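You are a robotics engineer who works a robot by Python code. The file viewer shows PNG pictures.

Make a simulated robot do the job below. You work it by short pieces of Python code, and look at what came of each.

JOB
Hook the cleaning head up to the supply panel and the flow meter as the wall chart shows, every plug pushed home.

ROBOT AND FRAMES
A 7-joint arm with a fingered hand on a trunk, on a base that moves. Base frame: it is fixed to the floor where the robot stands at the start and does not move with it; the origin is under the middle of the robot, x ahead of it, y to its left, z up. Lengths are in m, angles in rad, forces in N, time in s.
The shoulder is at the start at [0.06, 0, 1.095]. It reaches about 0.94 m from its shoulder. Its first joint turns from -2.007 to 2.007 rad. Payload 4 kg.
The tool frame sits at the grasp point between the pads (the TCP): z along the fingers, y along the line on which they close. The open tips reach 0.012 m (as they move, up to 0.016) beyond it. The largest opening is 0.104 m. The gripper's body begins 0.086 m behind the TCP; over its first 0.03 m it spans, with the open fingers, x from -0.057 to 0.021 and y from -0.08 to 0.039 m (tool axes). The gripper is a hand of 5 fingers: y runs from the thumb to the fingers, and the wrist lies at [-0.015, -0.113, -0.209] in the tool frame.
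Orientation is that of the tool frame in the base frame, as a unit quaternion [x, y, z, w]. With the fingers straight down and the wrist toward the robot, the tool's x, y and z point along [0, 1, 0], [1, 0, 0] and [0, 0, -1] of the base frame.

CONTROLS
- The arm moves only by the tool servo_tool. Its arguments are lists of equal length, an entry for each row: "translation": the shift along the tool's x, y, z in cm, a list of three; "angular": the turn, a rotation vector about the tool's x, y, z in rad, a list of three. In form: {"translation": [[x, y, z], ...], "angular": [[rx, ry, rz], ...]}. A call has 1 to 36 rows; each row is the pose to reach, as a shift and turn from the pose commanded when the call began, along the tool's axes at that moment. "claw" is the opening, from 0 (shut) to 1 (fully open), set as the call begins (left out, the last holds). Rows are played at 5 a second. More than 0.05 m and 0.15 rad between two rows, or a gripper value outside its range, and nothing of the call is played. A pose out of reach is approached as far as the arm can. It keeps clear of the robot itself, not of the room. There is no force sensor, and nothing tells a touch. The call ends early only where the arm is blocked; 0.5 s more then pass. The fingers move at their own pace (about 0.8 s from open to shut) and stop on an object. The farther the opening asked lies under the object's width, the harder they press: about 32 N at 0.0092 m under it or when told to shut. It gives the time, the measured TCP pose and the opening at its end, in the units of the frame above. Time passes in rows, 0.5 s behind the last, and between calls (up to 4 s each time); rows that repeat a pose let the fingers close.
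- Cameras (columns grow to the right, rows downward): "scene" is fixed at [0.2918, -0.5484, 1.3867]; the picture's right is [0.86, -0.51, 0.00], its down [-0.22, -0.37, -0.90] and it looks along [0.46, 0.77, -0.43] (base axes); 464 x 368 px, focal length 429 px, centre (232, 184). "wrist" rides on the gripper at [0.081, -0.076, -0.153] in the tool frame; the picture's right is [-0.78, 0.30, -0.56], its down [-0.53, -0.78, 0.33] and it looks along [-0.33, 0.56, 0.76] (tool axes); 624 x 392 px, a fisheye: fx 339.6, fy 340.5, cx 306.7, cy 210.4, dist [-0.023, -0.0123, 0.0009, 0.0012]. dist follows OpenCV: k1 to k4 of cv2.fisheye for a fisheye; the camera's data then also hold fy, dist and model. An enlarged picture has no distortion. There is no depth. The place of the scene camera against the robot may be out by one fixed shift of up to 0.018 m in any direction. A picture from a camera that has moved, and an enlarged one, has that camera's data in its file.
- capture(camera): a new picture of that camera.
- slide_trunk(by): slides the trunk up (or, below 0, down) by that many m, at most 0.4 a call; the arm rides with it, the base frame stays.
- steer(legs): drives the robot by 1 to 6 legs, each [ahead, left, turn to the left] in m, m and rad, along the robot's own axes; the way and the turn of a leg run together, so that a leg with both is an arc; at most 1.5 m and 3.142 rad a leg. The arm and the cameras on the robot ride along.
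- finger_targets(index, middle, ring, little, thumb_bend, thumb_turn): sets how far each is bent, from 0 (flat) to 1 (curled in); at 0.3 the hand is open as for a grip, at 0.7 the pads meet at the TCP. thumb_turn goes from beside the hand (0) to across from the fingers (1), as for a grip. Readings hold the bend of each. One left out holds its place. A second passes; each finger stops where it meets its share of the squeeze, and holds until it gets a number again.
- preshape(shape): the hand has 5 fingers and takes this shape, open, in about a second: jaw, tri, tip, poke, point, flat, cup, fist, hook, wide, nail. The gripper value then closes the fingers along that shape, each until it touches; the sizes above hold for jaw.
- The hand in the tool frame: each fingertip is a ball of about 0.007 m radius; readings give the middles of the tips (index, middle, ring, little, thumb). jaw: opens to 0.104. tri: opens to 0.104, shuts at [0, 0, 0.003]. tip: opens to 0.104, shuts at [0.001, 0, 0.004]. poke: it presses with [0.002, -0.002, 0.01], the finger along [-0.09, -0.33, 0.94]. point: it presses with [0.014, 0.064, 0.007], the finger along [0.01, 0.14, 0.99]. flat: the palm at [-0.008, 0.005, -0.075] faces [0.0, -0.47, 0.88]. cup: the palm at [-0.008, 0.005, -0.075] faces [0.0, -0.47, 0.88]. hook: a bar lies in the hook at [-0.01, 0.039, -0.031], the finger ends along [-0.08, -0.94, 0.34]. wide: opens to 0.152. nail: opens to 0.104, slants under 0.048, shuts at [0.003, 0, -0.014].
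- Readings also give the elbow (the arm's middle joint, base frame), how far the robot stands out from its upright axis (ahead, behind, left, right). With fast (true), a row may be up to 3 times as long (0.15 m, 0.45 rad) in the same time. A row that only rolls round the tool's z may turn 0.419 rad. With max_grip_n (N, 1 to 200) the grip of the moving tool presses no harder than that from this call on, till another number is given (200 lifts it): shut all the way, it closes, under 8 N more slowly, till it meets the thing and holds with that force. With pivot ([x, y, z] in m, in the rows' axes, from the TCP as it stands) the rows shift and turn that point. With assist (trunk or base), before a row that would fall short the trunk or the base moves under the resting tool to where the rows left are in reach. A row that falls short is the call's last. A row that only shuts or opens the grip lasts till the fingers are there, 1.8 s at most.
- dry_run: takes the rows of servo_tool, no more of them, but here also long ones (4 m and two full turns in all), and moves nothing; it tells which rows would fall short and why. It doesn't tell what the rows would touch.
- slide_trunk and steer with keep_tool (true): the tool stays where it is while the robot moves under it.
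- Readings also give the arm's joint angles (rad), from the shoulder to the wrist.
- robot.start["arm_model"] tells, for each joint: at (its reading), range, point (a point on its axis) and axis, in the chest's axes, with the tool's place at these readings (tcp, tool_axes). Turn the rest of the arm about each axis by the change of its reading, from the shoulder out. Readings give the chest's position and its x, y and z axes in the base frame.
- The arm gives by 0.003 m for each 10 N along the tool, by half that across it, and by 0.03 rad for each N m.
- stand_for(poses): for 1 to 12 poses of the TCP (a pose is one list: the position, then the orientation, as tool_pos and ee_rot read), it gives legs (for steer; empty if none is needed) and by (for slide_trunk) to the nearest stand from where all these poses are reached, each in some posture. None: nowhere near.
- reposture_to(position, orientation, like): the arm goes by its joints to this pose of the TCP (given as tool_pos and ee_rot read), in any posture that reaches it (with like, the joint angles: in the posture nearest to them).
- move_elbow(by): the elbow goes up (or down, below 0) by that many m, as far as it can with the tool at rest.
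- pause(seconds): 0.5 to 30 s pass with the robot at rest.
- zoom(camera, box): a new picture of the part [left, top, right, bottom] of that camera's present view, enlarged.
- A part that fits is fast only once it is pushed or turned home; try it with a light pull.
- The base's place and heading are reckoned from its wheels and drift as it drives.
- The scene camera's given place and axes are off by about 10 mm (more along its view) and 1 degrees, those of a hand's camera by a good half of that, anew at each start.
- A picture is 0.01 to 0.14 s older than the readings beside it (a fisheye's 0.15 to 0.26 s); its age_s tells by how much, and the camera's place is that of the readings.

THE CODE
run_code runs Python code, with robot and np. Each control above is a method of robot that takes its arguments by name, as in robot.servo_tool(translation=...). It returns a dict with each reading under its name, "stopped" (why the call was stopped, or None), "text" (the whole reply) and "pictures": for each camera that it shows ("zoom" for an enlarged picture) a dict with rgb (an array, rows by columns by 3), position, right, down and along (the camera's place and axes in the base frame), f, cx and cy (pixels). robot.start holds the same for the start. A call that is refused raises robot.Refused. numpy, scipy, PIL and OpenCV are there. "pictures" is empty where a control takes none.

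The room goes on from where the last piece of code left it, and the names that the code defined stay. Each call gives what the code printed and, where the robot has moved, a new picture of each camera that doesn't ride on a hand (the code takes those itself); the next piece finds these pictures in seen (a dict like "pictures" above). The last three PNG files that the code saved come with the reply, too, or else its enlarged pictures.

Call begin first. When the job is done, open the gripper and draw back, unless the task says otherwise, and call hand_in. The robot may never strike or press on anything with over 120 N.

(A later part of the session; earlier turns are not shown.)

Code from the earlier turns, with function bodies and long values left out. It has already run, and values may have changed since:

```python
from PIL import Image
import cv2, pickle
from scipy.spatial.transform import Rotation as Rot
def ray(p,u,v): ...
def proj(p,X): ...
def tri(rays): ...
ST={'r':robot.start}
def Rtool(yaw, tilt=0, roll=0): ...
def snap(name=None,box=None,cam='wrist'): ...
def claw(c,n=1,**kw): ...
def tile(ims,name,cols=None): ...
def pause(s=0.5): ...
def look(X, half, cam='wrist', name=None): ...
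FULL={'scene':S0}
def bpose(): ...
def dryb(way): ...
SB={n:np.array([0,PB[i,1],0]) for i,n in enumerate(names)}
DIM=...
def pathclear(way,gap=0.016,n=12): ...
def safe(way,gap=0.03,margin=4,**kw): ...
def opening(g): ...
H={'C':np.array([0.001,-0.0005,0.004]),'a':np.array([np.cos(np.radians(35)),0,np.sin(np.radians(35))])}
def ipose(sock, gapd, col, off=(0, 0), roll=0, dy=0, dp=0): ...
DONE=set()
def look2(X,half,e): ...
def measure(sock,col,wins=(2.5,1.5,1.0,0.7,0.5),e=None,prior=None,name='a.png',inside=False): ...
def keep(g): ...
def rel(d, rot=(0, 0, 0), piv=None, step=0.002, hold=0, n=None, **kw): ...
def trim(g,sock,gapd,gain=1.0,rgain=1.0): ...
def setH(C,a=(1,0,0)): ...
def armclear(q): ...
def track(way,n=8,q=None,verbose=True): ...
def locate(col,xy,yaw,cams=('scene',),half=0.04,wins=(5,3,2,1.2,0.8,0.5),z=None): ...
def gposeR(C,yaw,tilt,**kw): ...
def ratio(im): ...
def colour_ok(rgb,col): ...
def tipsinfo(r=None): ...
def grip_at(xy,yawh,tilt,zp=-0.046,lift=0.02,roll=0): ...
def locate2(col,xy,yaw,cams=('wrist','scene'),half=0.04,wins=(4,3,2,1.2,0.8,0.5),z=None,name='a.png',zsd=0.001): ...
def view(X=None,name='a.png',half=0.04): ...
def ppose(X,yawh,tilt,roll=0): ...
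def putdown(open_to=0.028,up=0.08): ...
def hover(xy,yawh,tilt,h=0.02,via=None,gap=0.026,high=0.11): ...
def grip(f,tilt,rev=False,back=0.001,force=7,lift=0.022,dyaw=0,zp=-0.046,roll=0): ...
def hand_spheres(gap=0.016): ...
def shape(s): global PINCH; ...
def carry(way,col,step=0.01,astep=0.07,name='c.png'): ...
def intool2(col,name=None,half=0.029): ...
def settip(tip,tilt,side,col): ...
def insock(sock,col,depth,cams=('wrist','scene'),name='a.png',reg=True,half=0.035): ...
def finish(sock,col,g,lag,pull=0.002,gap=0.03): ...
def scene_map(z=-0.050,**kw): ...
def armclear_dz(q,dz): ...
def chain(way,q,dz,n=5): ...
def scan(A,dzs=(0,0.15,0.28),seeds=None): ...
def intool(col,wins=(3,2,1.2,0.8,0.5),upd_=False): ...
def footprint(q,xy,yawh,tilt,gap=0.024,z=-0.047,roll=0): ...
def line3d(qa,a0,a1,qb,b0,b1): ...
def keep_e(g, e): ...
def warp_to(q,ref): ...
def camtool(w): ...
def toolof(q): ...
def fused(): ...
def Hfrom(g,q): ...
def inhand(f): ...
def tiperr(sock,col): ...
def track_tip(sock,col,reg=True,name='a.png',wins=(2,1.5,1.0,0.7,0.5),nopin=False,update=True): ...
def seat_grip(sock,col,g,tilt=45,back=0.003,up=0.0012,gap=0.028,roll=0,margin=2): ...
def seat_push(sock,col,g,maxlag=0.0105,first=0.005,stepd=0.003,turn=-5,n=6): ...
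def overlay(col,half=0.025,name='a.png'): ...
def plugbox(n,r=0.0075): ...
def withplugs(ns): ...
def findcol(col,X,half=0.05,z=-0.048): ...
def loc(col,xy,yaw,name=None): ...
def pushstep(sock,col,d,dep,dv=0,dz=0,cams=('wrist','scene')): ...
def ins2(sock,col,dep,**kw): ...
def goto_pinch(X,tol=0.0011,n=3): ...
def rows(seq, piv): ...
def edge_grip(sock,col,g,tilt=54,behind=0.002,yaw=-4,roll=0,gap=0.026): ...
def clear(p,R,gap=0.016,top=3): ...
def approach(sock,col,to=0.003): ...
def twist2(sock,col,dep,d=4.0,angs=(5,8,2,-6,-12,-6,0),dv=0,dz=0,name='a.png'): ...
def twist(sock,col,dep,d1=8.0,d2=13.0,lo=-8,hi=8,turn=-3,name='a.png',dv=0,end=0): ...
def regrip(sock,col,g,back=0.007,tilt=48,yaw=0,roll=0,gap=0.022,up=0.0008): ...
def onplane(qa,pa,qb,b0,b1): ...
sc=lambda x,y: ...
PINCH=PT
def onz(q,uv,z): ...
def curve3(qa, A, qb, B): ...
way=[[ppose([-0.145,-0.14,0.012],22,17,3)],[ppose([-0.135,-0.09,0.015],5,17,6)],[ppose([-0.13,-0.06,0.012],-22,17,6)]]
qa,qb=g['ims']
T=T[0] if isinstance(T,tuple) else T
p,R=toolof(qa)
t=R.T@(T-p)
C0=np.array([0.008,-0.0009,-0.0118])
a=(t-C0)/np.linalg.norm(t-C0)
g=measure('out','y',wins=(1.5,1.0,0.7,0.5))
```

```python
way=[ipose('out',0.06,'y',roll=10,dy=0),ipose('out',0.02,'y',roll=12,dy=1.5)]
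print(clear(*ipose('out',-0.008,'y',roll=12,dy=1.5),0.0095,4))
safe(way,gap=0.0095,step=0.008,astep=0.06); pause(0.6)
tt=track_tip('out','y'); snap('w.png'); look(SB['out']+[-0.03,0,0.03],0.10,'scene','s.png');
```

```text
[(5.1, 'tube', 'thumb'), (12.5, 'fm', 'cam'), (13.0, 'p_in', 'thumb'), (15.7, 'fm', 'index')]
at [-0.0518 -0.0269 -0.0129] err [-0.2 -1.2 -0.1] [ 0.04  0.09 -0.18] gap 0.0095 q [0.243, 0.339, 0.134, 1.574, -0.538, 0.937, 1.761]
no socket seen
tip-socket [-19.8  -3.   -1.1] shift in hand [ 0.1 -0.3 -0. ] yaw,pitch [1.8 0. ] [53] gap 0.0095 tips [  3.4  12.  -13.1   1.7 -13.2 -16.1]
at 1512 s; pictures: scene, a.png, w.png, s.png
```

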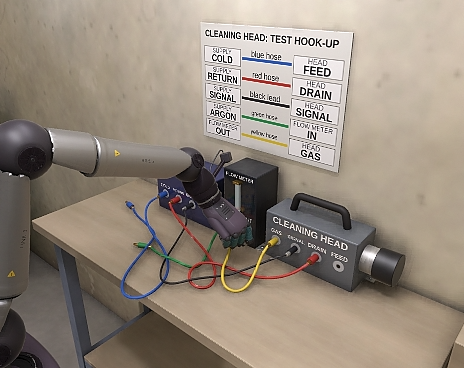

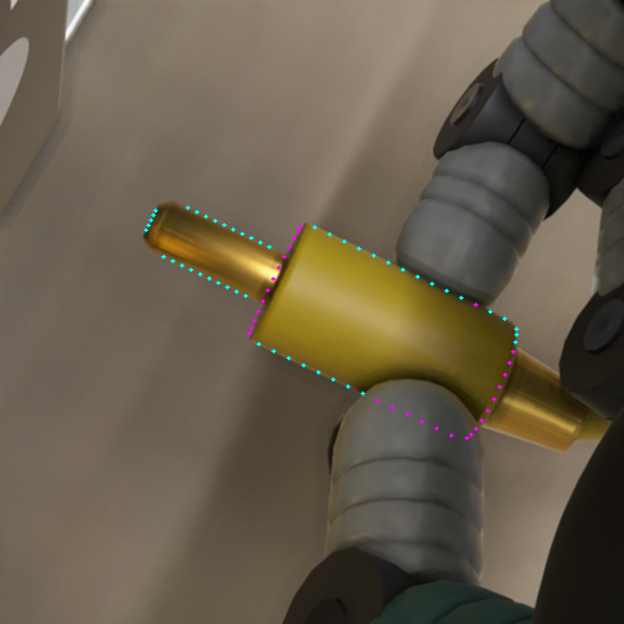

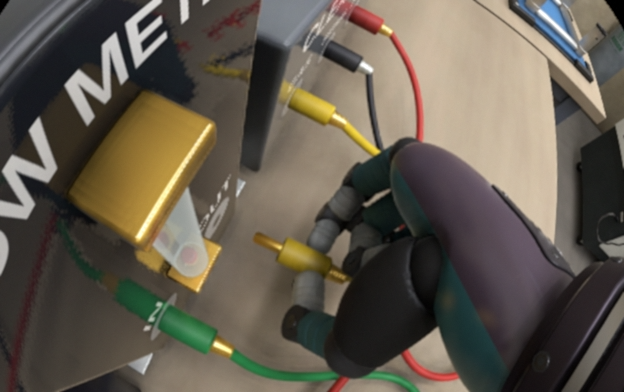

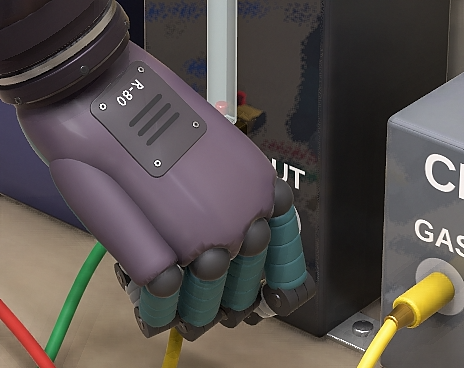

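```python
t=tiperr('out','y'); rel([-0.008-t[0],-t[1]*0.7,-t[2]*0.7],step=0.003); pause(0.6); t=tiperr('out','y')
def sockview(sock,col,half=0.022,name='a.png'):
    FULL['wrist']=snap(); q=look(SB[sock]+[-0.008,0,0],half); im=q['rgb'].copy()
    for r in (0.0035,0.0125):
        for a in np.linspace(0,2*np.pi,36,endpoint=False):
            u=proj(q,SB[sock]+[0,r*np.cos(a),r*np.sin(a)]); cv2.circle(im,(int(u[0]*8-4),int(u[1]*8-4)),8,(0,255,255),-1,cv2.LINE_AA,3)
    p,R=toolof(q); T=p+R@(H['C']+H['a']*(DIM[col][1]/2+DIM[col][3])); u=proj(q,T); cv2.drawMarker(im,(int(u[0]),int(u[1])),(255,0,255),0,9)
    print('tip by this picture',np.round((T-SB[sock])*1000,1),'px/mm',q['f']/((T-q['position'])@q['along'])/1000)
    if name: Image.fromarray(im).save(name)
    return q
q=sockview('out','y'); print(clear(*fused(),0.0095,4))
```

```text
tip by readings [-19.7  -2.3  -0.8] yaw,pitch [1.8 0. ]
moved [12.2  1.6 -0.7] asked [11.7  1.6  0.6] rot [0. 0. 0.] gap 0.0095 [  3.4  12.  -13.1   1.7 -13.2 -16.1]
  tip by readings [-7.5 -0.  -0.6] yaw,pitch [ 1.7 -0.1]
tip by this picture [-7.5 -0.4 -0.6] px/mm 13.730684360436129
[(14.4, 'fm', 'cam'), (16.4, 'p_in', 'thumb'), (20.4, 'tube', 'thumb'), (27.1, 'p_gas', 'index')]
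at 1514 s; pictures: scene, a.png
```

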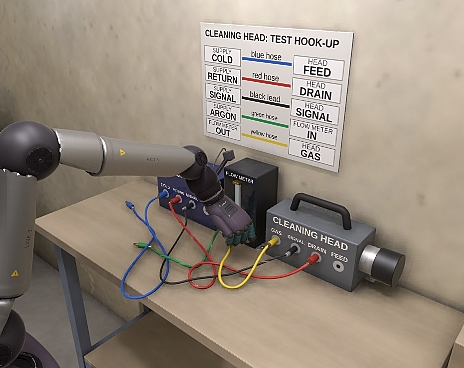

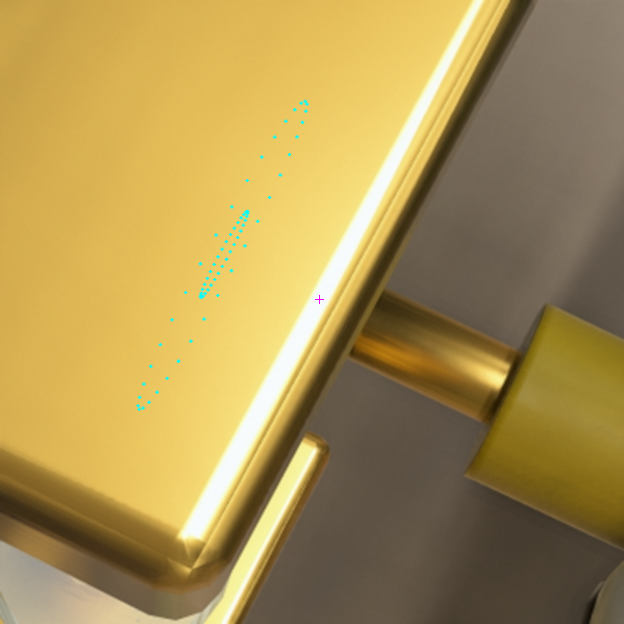

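```python
rel([0.004,0,0.0006],step=0.002); pause(0.6); t=tiperr('out','y')
if np.hypot(t[1],t[2])>0.0008:
    rel([0.0007,-t[1]*0.7,-t[2]*0.7],n=2); pause(0.6); t=tiperr('out','y')
rel([0.004-t[0],0,0],step=0.001); pause(0.6); t=tiperr('out','y'); print(tipsinfo())
overlay('y',half=0.03); snap('w.png'); look(SB['out']+[-0.02,0,0.01],0.06,'scene','s.png');
```

```text
moved [3.4 0.1 0.2] asked [4.  0.  0.6] rot [0. 0. 0.] gap 0.0095 [  3.4  12.  -13.1   1.7 -13.2 -16.1]
  tip by readings [-4.4  1.3 -0.8] yaw,pitch [ 1.7 -0.2]
moved [ 0.1 -0.6  0.4] asked [ 0.7 -0.9  0.5] rot [0. 0. 0.] gap 0.0095 [  3.4  12.  -13.1   1.7 -13.2 -16.1]
  tip by readings [-3.2 -0.4 -0.7] yaw,pitch [ 1.8 -0. ]
moved [ 6.4 -2.2  1.4] asked [7.2 0.  0. ] rot [0. 0. 0.] gap 0.0096 [  2.1  10.9 -12.8   1.7 -13.2 -16.1]
  tip by readings [ 2.9 -2.4  1. ] yaw,pitch [1.8 0. ]
gap 0.0096 tips [  2.1  10.9 -12.8   1.7 -13.2 -16.1]
tip px [190.69   228.0244] px/mm 9.854595387440977
at 1520 s; pictures: scene, a.png, w.png, s.png
```

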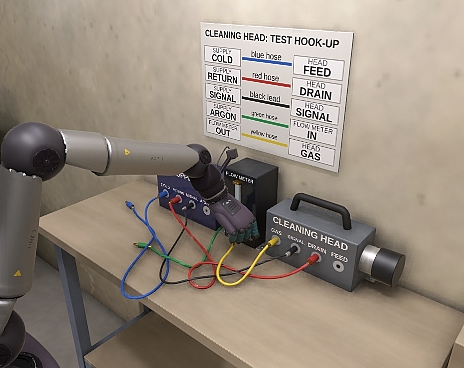

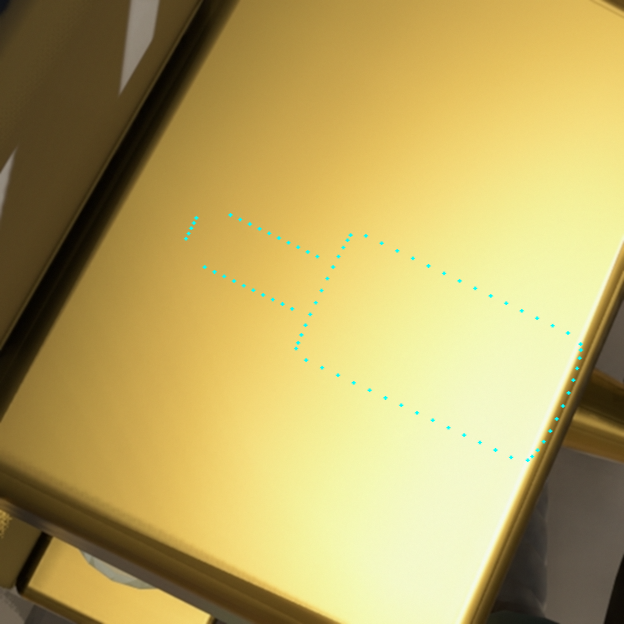

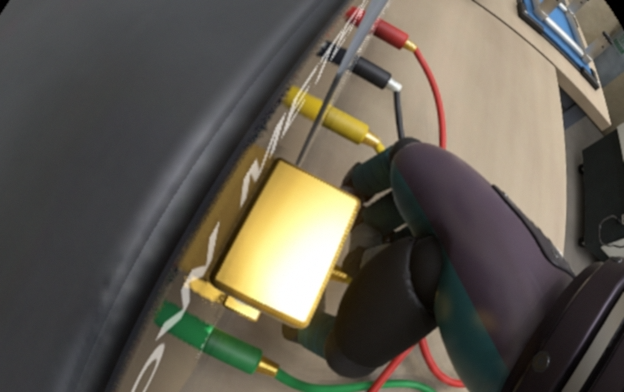

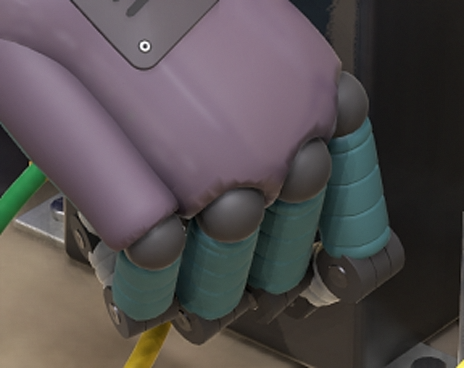

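```python
def tailview(q,half=0.012,res=0.00005):
    p,R=toolof(q); C=p+R@(H['C']-0.018*H['a']); a=R@H['a']; n=C-q['position']; n/=np.linalg.norm(n); e1=a-n*(a@n); e1/=np.linalg.norm(e1); e2=np.cross(n,e1)
    s=np.arange(-half,half,res); A,B=np.meshgrid(s,s); X=C-A[...,None]*e1-B[...,None]*e2; d=X-q['position']
    mx=q['f']*(d@q['right'])/(d@q['along'])+q['cx']; my=q['f']*(d@q['down'])/(d@q['along'])+q['cy']
    im=cv2.remap(q['rgb'],(mx-0.5).astype(np.float32),(my-0.5).astype(np.float32),cv2.INTER_CUBIC)
    for x in range(0,im.shape[1],100): cv2.line(im,(x,0),(x,12),(255,255,255),1)
    cv2.line(im,(0,240),(480,240),(0,255,255),1); cv2.line(im,(240,0),(240,480),(0,255,255),1)
    return im
def tailnow():
    FULL['wrist']=snap(); p,R=bpose(); return look(p+R@(H['C']-0.016*H['a']),0.022)
q0=g['ims'][0]; tile([tailview(q0),tailview(tailnow())],'a.png'); t=tiperr('out','y')
```

```text
tip by readings [ 2.9 -2.4  1. ] yaw,pitch [1.8 0. ]
at 1520 s; pictures: a.png
```

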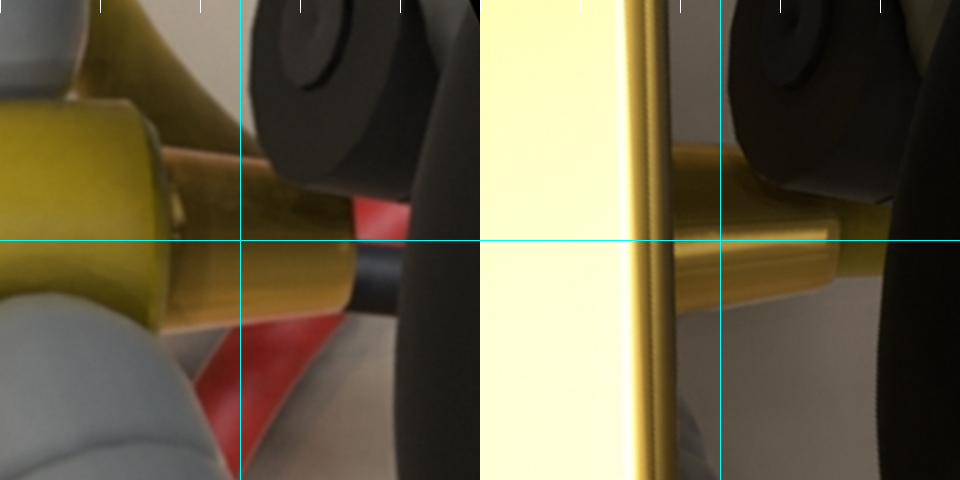

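```python
rel([0.0025,0.0016,-0.0005],step=0.001); pause(0.6); t=tiperr('out','y'); a=tailview(tailnow())
rel([0.0082-t[0],-t[1]*0.4,-t[2]*0.4],step=0.001); pause(0.6); t=tiperr('out','y'); b=tailview(tailnow()); print(tipsinfo(),clear(*fused(),0.0095,4))
tile([tailview(q0),a,b],'a.png'); snap('w.png');
```

```text
moved [ 1.   2.3 -0.9] asked [ 2.5  1.6 -0.5] rot [0. 0. 0.] gap 0.0095 [  2.1  10.9 -12.8   2.8 -13.2 -15.2]
  tip by readings [3.6 0.5 0.2] yaw,pitch [1.7 0.1]
moved [ 3.7  1.4 -0.3] asked [ 4.6 -0.2 -0.1] rot [-0.1  0.1 -0.1] gap 0.0082 [  2.1  10.9 -12.8   1.4 -13.1 -15.8]
  tip by readings [ 9.4  0.5 -0.3] yaw,pitch [1.7 0. ]
gap 0.0082 tips [  2.1  10.9 -12.8   1.4 -13.1 -15.8] [(3.7, 'tube', 'thumb'), (12.1, 'fm', 'cam'), (12.3, 'p_in', 'thumb'), (14.6, 'fm', 'index')]
at 1524 s; pictures: scene, a.png, w.png
```

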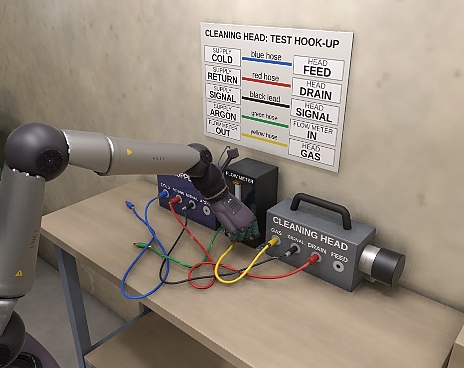

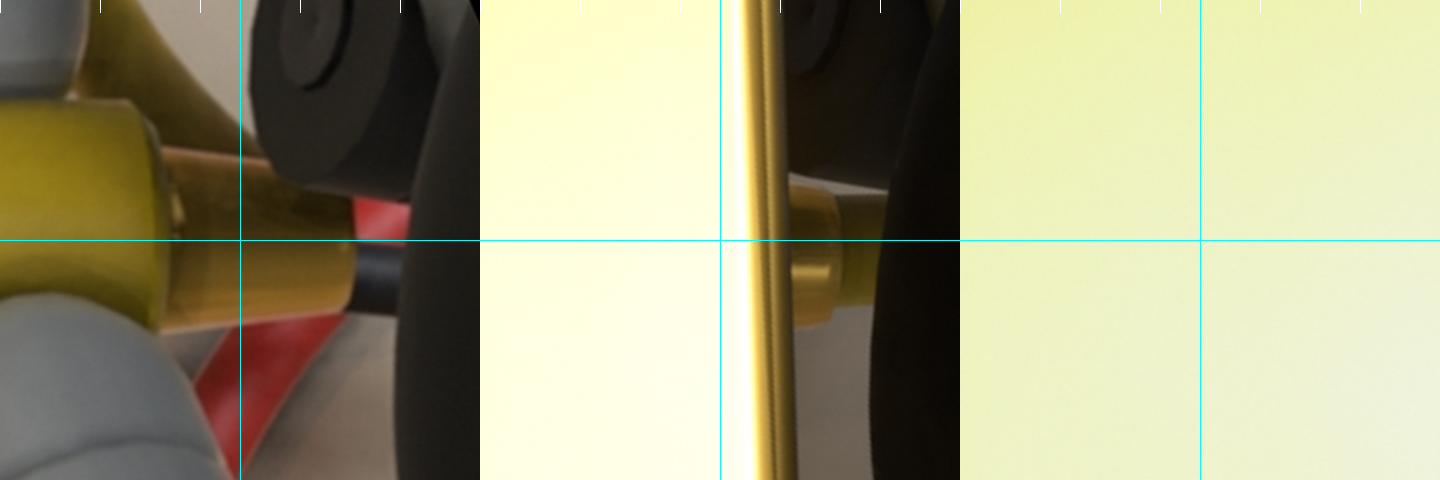

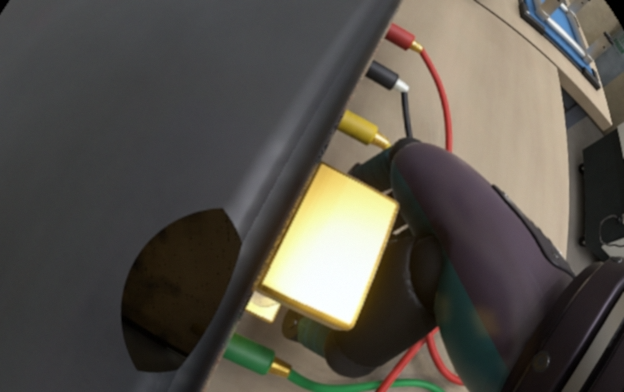

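```python
rel([-0.001,0,0],n=1); claw(opening(0.021),4,max_grip_n=200); print(tipsinfo())
rel([-0.011,0,0.002],step=0.003); rel([-0.012,0,0.04],step=0.006); pause(0.5)
snap('w.png'); look(SB['out']+[-0.03,0,0.0],0.08,'scene','s.png');
```

```text
moved [ 1.6 -0.4 -0.1] asked [-1.  0.  0.] rot [-0.  -0.1  0.1] gap 0.0082 [  2.1  10.9 -12.8   1.4 -13.1 -15.8]
gap 0.0212 tips [  3.1  18.  -12.9   3.1 -17.7 -15.7]
moved [-12.5   1.3   3. ] asked [-11.   0.   2.] rot [0. 0. 0.] gap 0.0208 [  3.1  18.  -12.9   3.1 -17.7 -15.7]
moved [-11.8  -1.3  40.3] asked [-12.   0.  40.] rot [0. 0. 0.] gap 0.0208 [  3.1  18.  -12.9   3.1 -17.7 -15.7]
at 1529 s; pictures: scene, w.png, s.png
```

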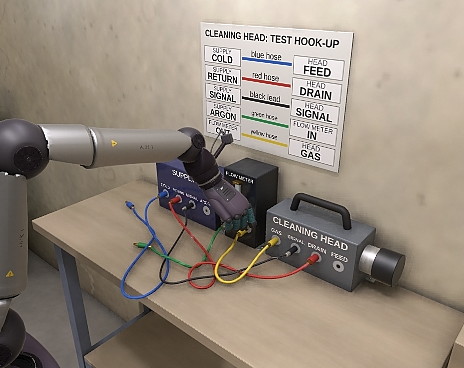

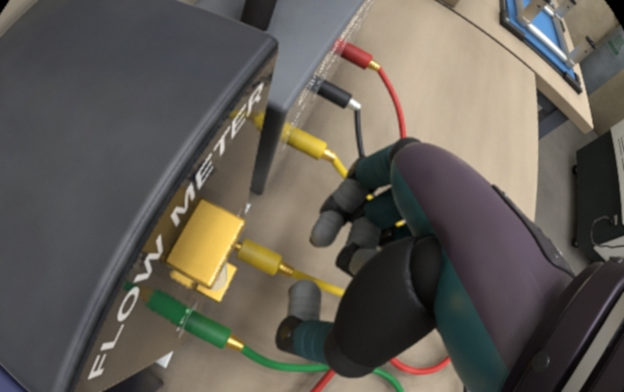

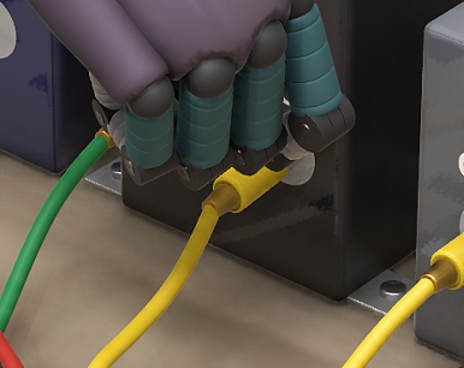

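```python
v=SB['out'][1]
safe([ppose([-0.12,v+0.02,0.10],0,35)],gap=0.021,step=0.015); shape('tip'); claw(opening(0.027),3,max_grip_n=200); pause(0.5)
g=insock('out','y',0.008)
for dep in (0.008,0.015):
  for tilt in (46,50):
    for roll in (-12,-6,0,5):
        X=SB['out']+[dep-0.0147-0.013-0.006,0,0.0004]; R=Rot.from_rotvec([np.radians(roll),0,0]).as_matrix()@Rtool(0,tilt)
        print(dep,tilt,roll,clear(X-R@PINCH,R,0.010,3),clear(X-R@PINCH,R,0.027,2))
```

```text
at [-0.1151 -0.0055  0.0872] err [-1.1  1.8  0.8] [ 0.02 -0.11 -0.14] gap 0.0208 q [0.101, -0.028, 0.126, 1.848, -0.859, 0.932, 2.203]
no socket seen
out depth 7.04 of 14.7 off [-2.  -0.1] yaw,pitch [2.4 2.5] [44, 43]
0.008 46 -12 [(17.5, 'tube', 'thumb'), (18.3, 'fm', 'index'), (18.7, 'p_in', 'thumb')] [(12.8, 'p_in', 'thumb'), (18.3, 'fm', 'index')]
0.008 46 -6 [(16.1, 'tube', 'thumb'), (18.3, 'fm', 'index'), (20.1, 'fm', 'thumb')] [(15.1, 'p_in', 'thumb'), (16.6, 'tube', 'thumb')]
0.008 46 0 [(14.9, 'tube', 'thumb'), (18.3, 'fm', 'index'), (20.1, 'fm', 'thumb')] [(14.9, 'tube', 'thumb'), (16.9, 'p_in', 'thumb')]
0.008 46 5 [(14.0, 'tube', 'thumb'), (18.3, 'fm', 'index'), (20.1, 'fm', 'thumb')] [(13.7, 'tube', 'thumb'), (17.9, 'p_in', 'thumb')]
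0.008 50 -12 [(18.3, 'fm', 'index'), (18.7, 'p_in', 'thumb'), (18.7, 'tube', 'thumb')] [(12.8, 'p_in', 'thumb'), (18.3, 'fm', 'index')]
0.008 50 -6 [(17.3, 'tube', 'thumb'), (18.3, 'fm', 'index'), (20.1, 'fm', 'thumb')] [(14.9, 'p_in', 'thumb'), (17.8, 'tube', 'thumb')]
0.008 50 0 [(16.0, 'tube', 'thumb'), (18.3, 'fm', 'index'), (20.1, 'fm', 'thumb')] [(16.0, 'tube', 'thumb'), (16.9, 'p_in', 'thumb')]
0.008 50 5 [(15.0, 'tube', 'thumb'), (18.3, 'fm', 'index'), (20.1, 'fm', 'thumb')] [(14.7, 'tube', 'thumb'), (17.9, 'p_in', 'thumb')]
0.015 46 -12 [(11.3, 'fm', 'index'), (12.1, 'tube', 'thumb'), (13.1, 'fm', 'thumb')] [(11.3, 'fm', 'index'), (11.5, 'p_in', 'thumb')]
0.015 46 -6 [(10.5, 'tube', 'thumb'), (11.3, 'fm', 'index'), (13.1, 'fm', 'thumb')] [(10.9, 'tube', 'thumb'), (11.3, 'fm', 'index')]
0.015 46 0 [(9.2, 'tube', 'thumb'), (11.3, 'fm', 'index'), (13.1, 'fm', 'thumb')] [(9.2, 'tube', 'thumb'), (11.3, 'fm', 'index')]
0.015 46 5 [(8.3, 'tube', 'thumb'), (11.3, 'fm', 'index'), (13.1, 'fm', 'thumb')] [(7.9, 'tube', 'thumb'), (11.3, 'fm', 'index')]
0.015 50 -12 [(11.3, 'fm', 'index'), (13.1, 'fm', 'thumb'), (13.5, 'tube', 'thumb')] [(11.3, 'fm', 'index'), (11.4, 'p_in', 'thumb')]
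0.015 50 -6 [(11.3, 'fm', 'index'), (12.0, 'tube', 'thumb'), (13.1, 'fm', 'thumb')] [(11.3, 'fm', 'index'), (12.4, 'tube', 'thumb')]
0.015 50 0 [(10.6, 'tube', 'thumb'), (11.3, 'fm', 'index'), (13.1, 'fm', 'thumb')] [(10.6, 'tube', 'thumb'), (11.3, 'fm', 'index')]
0.015 50 5 [(9.5, 'tube', 'thumb'), (11.3, 'fm', 'index'), (13.1, 'fm', 'thumb')] [(9.2, 'tube', 'thumb'), (11.3, 'fm', 'index')]
at 1535 s; pictures: scene, a.png
```

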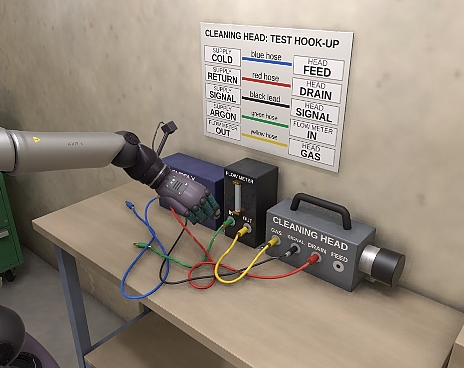

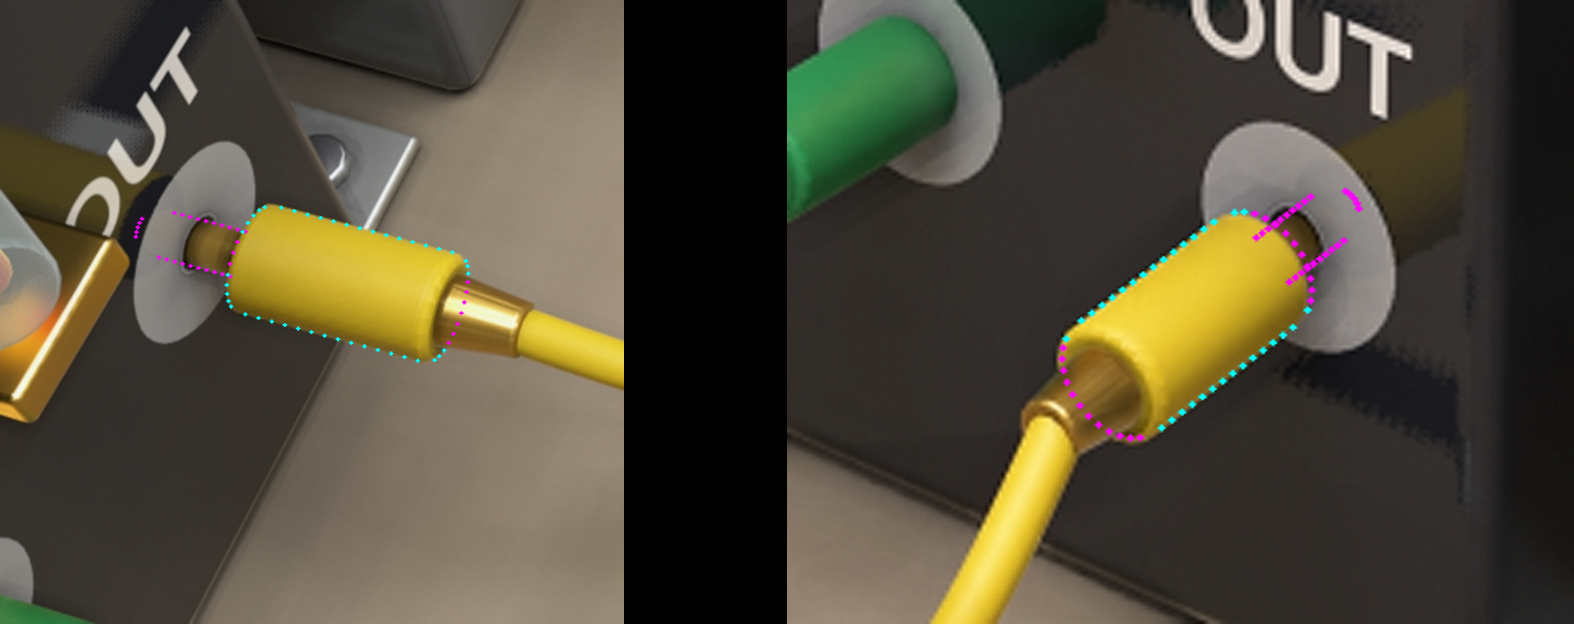

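```python
g['C'][1:]=SB['out'][1:]+(g['C']-SB['out'])[1:]*0.4
seat_grip('out','y',g,back=0.006,up=0.0005,gap=0.027,tilt=47)
PS={'lag':0}
g=twist('out','y',0.010,lo=-12,hi=4,d1=8,d2=12,turn=-3,dv=0.5)
```

```text
moved [ 1.2  4.8 -5.6] asked [ 1.6  3.1 -6.1] rot [0. 0. 0.] gap 0.0234 [ -0.4  20.    4.4  -0.3 -21.    2.8]
moved [ 1.  -2.1  0.8] asked [-0.  -1.4 -0.7] rot [0. 0. 0.] gap 0.0234 [ -0.4  20.    4.4  -0.3 -21.    2.8]
pinch-plug [-5.6 -0.2  0.8] q [0.077, 0.264, 0.054, 1.88, -1.36, 0.651, 2.843]
closed gap 0.0071 tips [  0.6  12.1   4.3   0.5 -10.1   1.6]
moved [ 3.8 -0.7  0.3] gap 0.0075 tips [ 0.6 12.1  4.3 -4.4 -9.   2.1]
no socket seen
out depth 8.08 of 14.7 off [-1.4  0.7] yaw,pitch [ 2.6 -0.9] [31]
lag 8.0 pinch [-22.   -1.3   0.8] gap 0.0075 tips [ 0.6 12.1  4.3 -2.6 -9.6  1.7] [0.084, 0.298, 0.091, 1.838, -1.339, 0.731, 2.859]
at 1546 s; pictures: scene, a.png
```

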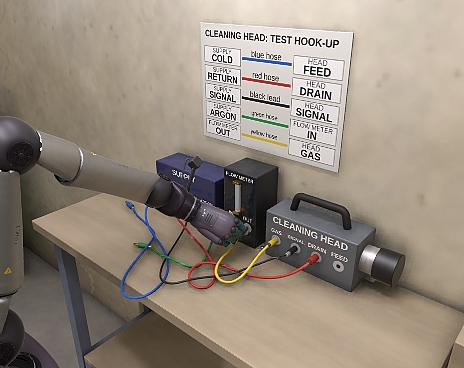

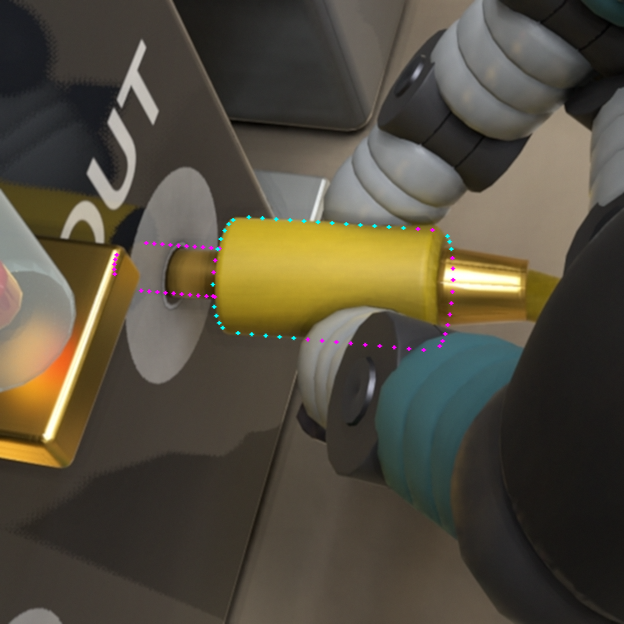

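```python
g=twist2('out','y',0.010,d=3,angs=(4,7,1,-6,-12,-6,0,6,0,-6,-12,-6,0),dv=1.5,dz=-0.4)
```

```text
moved [ 2.6  1.4 -0.2] gap 0.0082 tips [ 0.6 12.1  4.3 -6.1 -7.9  0.9]
no socket seen
out depth 8.40 of 14.7 off [-1.4  0.7] yaw,pitch [ 1.5 -0.3] [28]
lag 8.5 pinch [-19.5  -0.    1.7] gap 0.0082 tips [ 0.6 12.1  4.3 -6.1 -7.9  0.9]
at 1549 s; pictures: scene, a.png
```

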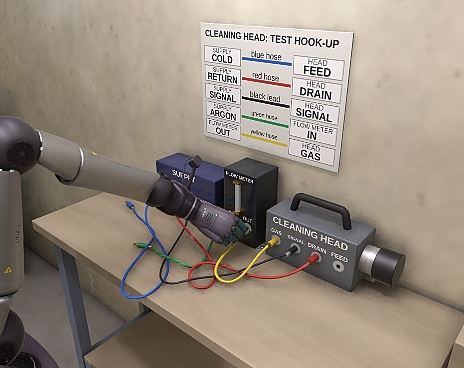

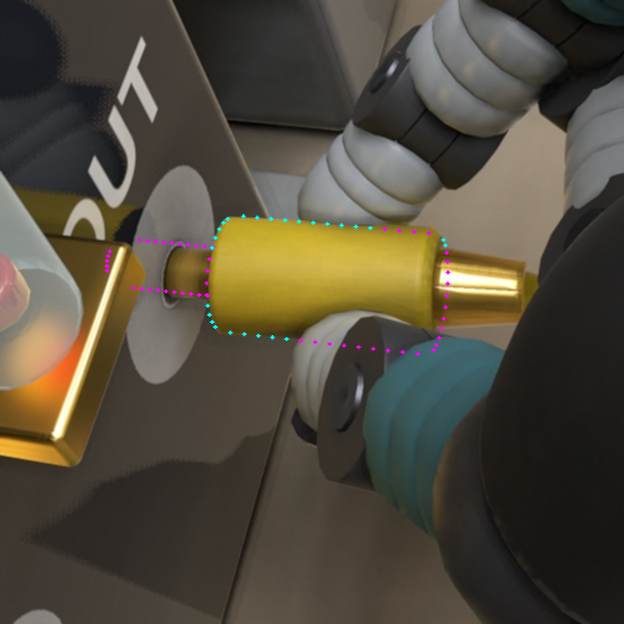

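```python
regrip('out','y',g,tilt=50,yaw=-5,up=0.0002)
g=twist('out','y',0.010,lo=-12,hi=4,d1=8,d2=12,turn=-3,dv=0.5)
```

```text
moved [-1.3  0.7 -0.6] asked [-8.  0.  0.] rot [ 0.1 -0.   0.3] gap 0.0082 [ 0.6 12.1  4.3 -3.4 -9.   1.3]
moved [-10.6  -5.    0.7] asked [-8.  -3.5  0.9] rot [-0.2 -2.6 -2. ] gap 0.0229 [  1.   19.    3.6  -0.6 -19.1   3.5]
moved [2.5 2.5 0.6] asked [ 1.8  1.4 -0.4] rot [0. 0. 0.] gap 0.0229 [  1.   19.    3.6  -0.6 -19.1   3.5]
pinch err [-0.4  0.3  0.9] [0.031, 0.286, 0.045, 1.878, -1.403, 0.737, 2.985]
4mm gap 0.0086 tips [  1.   10.4   4.    0.2 -12.7   1.8]
closed gap 0.0081 tips [  1.   10.4   4.    0.2 -12.7   1.8] [0.67, 1.0, 1.0, 1.0, 0.65, 1.0]
moved [ 7.7 -0.1  2.1] gap 0.0070 tips [ 1.3 11.3  3.7 -5.3 -9.5  0.5]
no socket seen
out depth 10.21 of 14.7 off [-0.8  0.5] yaw,pitch [-0.5  0.7] [28]
lag 4.1 pinch [-18.9  -0.4   3.5] gap 0.0069 tips [  1.3  11.3   3.7  -5.  -10.3   1.3] [-0.667, 0.428, -0.791, 1.822, -1.037, 0.565, 2.834]
at 1561 s; pictures: scene, a.png
```

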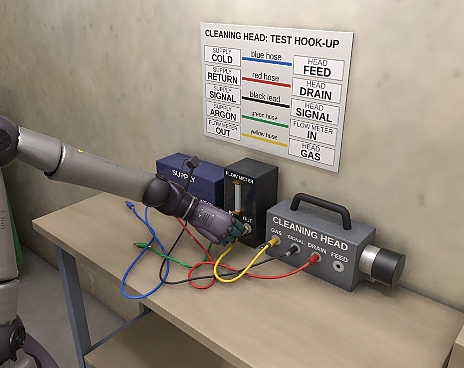

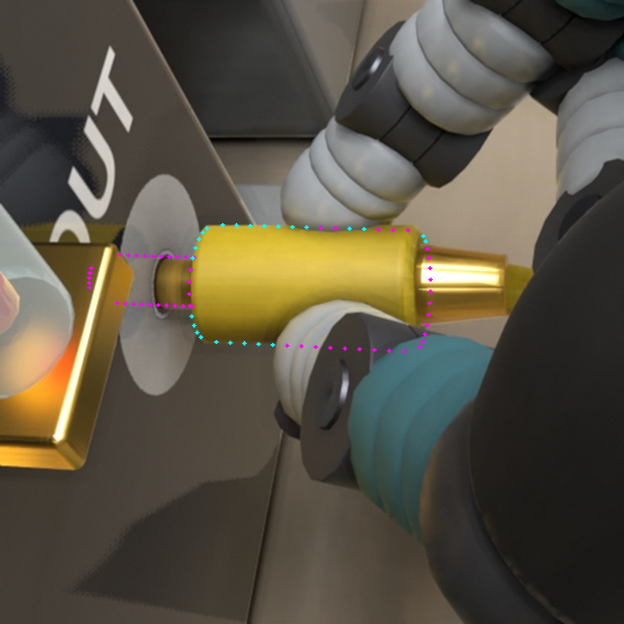

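```python
regrip('out','y',g,tilt=50,yaw=-4,up=0.0)
g=twist('out','y',0.012,lo=-12,hi=4,d1=8,d2=12,turn=-3,dv=0.5)
```

```text
moved [-1.2  0.4 -1.3] asked [-3.6  0.   0. ] rot [0. 0. 0.] gap 0.0069 [  1.3  11.3   3.7  -3.7 -11.    1.6]
moved [-7.9 -3.2 -2.5] asked [-7.8 -1.4 -0.7] rot [ 0.1 -0.6  4.3] gap 0.025 [  1.1  19.    4.6  -1.  -18.9   3.3]
moved [2.1 3.  1.7] asked [1.  2.6 1.1] rot [ 0.1 -0.  -0.1] gap 0.025 [  1.1  19.    4.6  -1.  -18.9   3.3]
moved [-1.   0.3  1.2] asked [-0.7 -0.4  0.1] rot [0. 0. 0.] gap 0.025 [  1.1  19.    4.6  -1.  -18.9   3.3]
moved [0. 0. 0.] asked [ 0.1 -0.5 -0.6] rot [0. 0. 0.] gap 0.025 [  1.1  19.    4.6  -1.  -18.9   3.3]
pinch err [-0.1  0.9  0.9] [-0.689, 0.391, -0.831, 1.883, -1.124, 0.473, 2.866]
4mm gap 0.0106 tips [  2.4  10.9   4.9   0.1 -11.1   2.1]
closed gap 0.0095 tips [  0.7  10.6   2.9   0.1 -11.1   2.1] [0.67, 1.0, 1.0, 1.0, 0.66, 1.0]
moved [ 3.7 -1.3 -0.1] gap 0.0093 tips [  0.7  10.6   2.9  -4.9 -10.2   0.7]
no socket seen
out depth 11.16 of 14.7 off [-0.7  0.3] yaw,pitch [ 1.  -0.4] [31]
lag 6.7 pinch [-19.1  -0.6   1.1] gap 0.0092 tips [ 0.7 10.6  2.9 -4.7 -9.5  0.8] [-0.677, 0.429, -0.812, 1.833, -1.045, 0.532, 2.838]
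at 1574 s; pictures: scene, a.png
```

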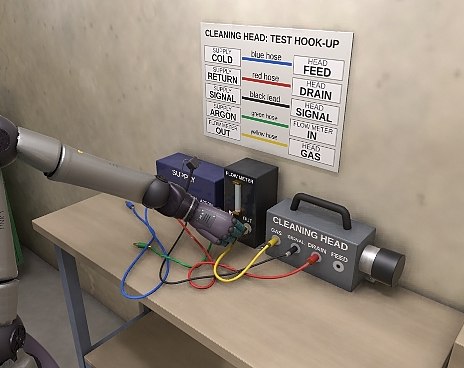

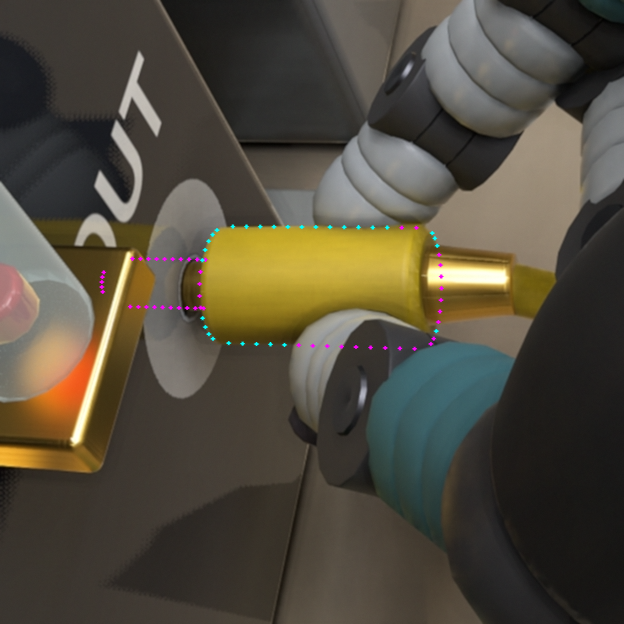

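```python
g=twist2('out','y',0.013,d=4.5,angs=(4,7,1,-6,-12,-6,0),dv=0.5,dz=-0.3)
```

```text
moved [ 2.7 -0.7  1.1] gap 0.0093 tips [ 0.7 10.6  2.9 -7.7 -9.3  1.1]
no socket seen
out depth 12.51 of 14.7 off [-0.8  0.4] yaw,pitch [ 0.7 -0.3] [32]
lag 7.5 pinch [-15.4  -0.8   2.3] gap 0.0093 tips [ 0.7 10.6  2.9 -7.7 -9.3  1.1]
at 1577 s; pictures: scene, a.png
```

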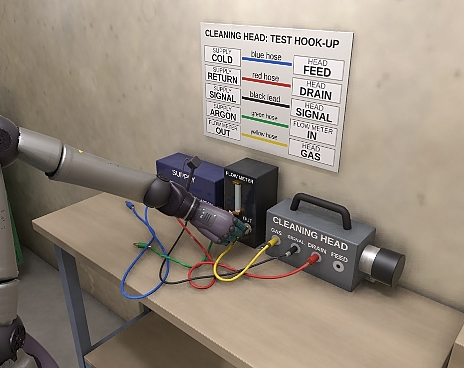

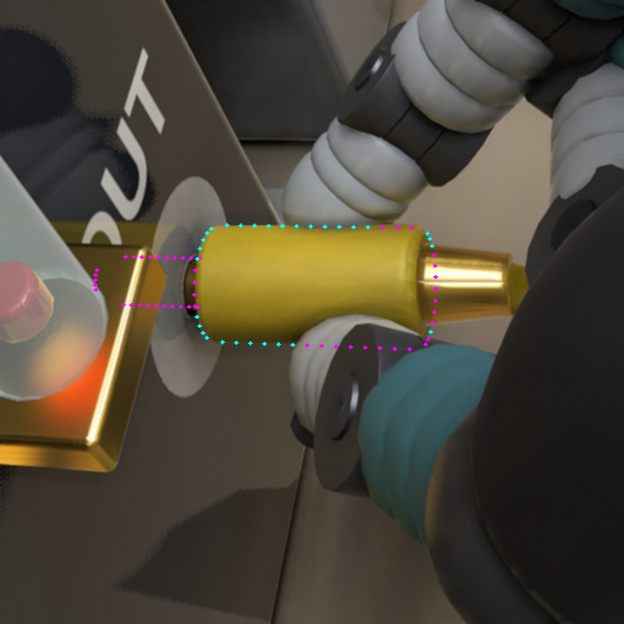

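```python
regrip('out','y',g,tilt=50,yaw=-4,up=-0.0003)
g=twist('out','y',0.014,lo=-12,hi=4,d1=8,d2=12,turn=-3,dv=0.5); print(clear(*fused(),0.009,3))
```

```text
moved [-1.4  1.1 -1. ] asked [-7.  0.  0.] rot [-0.1 -0.1  0.4] gap 0.0093 [  0.7  10.6   2.9  -5.3 -10.3   1.1]
moved [-8.8 -2.4 -0.2] asked [-8.  -2.6  0.2] rot [-0.2  0.1  2.4] gap 0.0222 [  0.5  18.    3.   -1.  -19.    3. ]
moved [ 1.7 -1.3 -0.6] asked [ 2.5 -0.2  0. ] rot [0. 0. 0.] gap 0.0222 [  0.5  18.    3.   -1.  -19.    3. ]
pinch err [ 0.9 -0.6 -0.1] [-0.7, 0.412, -0.855, 1.873, -1.096, 0.459, 2.845]
4mm gap 0.0102 tips [  1.9  10.9   2.5   0.  -12.3   1.6]
closed gap 0.0088 tips [  0.9  10.3   3.    0.  -10.6   2.1] [0.68, 1.0, 1.0, 1.0, 0.66, 1.0]
moved [ 5.9 -0.   2.3] gap 0.0083 tips [  0.9  10.3   3.   -4.1 -10.1   1.9]
no socket seen
out depth 15.16 of 14.7 off [-0.2  0.1] yaw,pitch [ 2.5 -1.5] [37]
lag 6.5 pinch [-15.6  -0.6   0.2] gap 0.0083 tips [  0.9  10.3   3.   -3.6 -10.5   1.7] [-0.684, 0.45, -0.827, 1.817, -1.007, 0.532, 2.81]
[(6.2, 'tube', 'thumb'), (8.3, 'fm', 'thumb'), (9.8, 'fm', 'index')]
at 1588 s; pictures: scene, a.png
```

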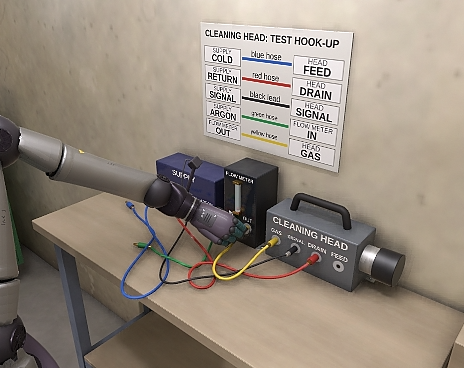

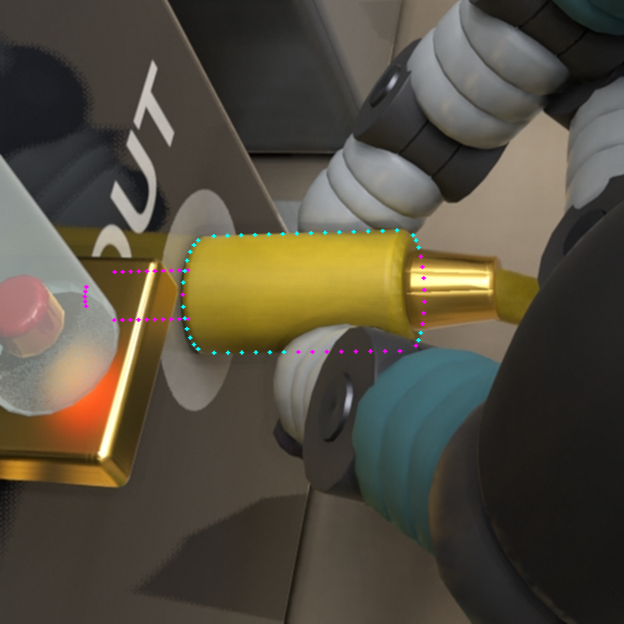

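```python
g=finish('out','y',g,PS['lag'],gap=0.026); withplugs(DONE)
safe([ppose([-0.13,-0.03,0.10],0,38)],gap=0.026,step=0.015); pause(0.6)
gs=[insock(s,c,0.015,name=None) for s,c in (('out','y'),('in','g'),('gas','y'))]
tile([cv2.resize(x['ov'][1],(600,476),interpolation=cv2.INTER_CUBIC) for x in gs]+[cv2.resize(x['ov'][0],(476,476)) for x in gs],'a.png',3); print(DONE,ST['r']['joint angles'])
```

```text
moved [-2.   1.5 -1. ] asked [-8.5  0.   0. ] rot [-0.1 -0.1  0.4] gap 0.0082 [  0.9  10.3   3.    0.6 -10.4   1.8]
no socket seen
out depth 15.07 of 14.7 off [0.1 0. ] yaw,pitch [ 0.1 -0.4] [36]
moved [-10.8  -0.6  39.2] asked [-12.   0.  40.] rot [0. 0. 0.] gap 0.0308 [ -0.2  19.5   2.8   0.3 -21.3   2.5]
at [-0.1343 -0.0309  0.1014] err [-1.6 -0.9 -0.8] [ 0.21 -0.08  0.07] gap 0.0308 q [-0.792, -0.157, -0.754, 1.902, -0.991, 0.955, 2.248]
no socket seen
out depth 13.79 of 14.7 off [0.3 0.4] yaw,pitch [-0.2 -1.4] [47, 30]
no socket seen
in depth 13.63 of 14.7 off [-0.1  0.1] yaw,pitch [ 0.8 -0.6] [46, 30]
no socket seen
gas depth 13.95 of 14.7 off [ 0.3 -0.3] yaw,pitch [ 0.1 -0.1] [47, 31]
{'ret', 'out', 'hsig', 'gas', 'ssig', 'in', 'drain', 'cold'} [-0.792, -0.157, -0.754, 1.902, -0.991, 0.955, 2.248]
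at 1596 s; pictures: scene, a.png
```

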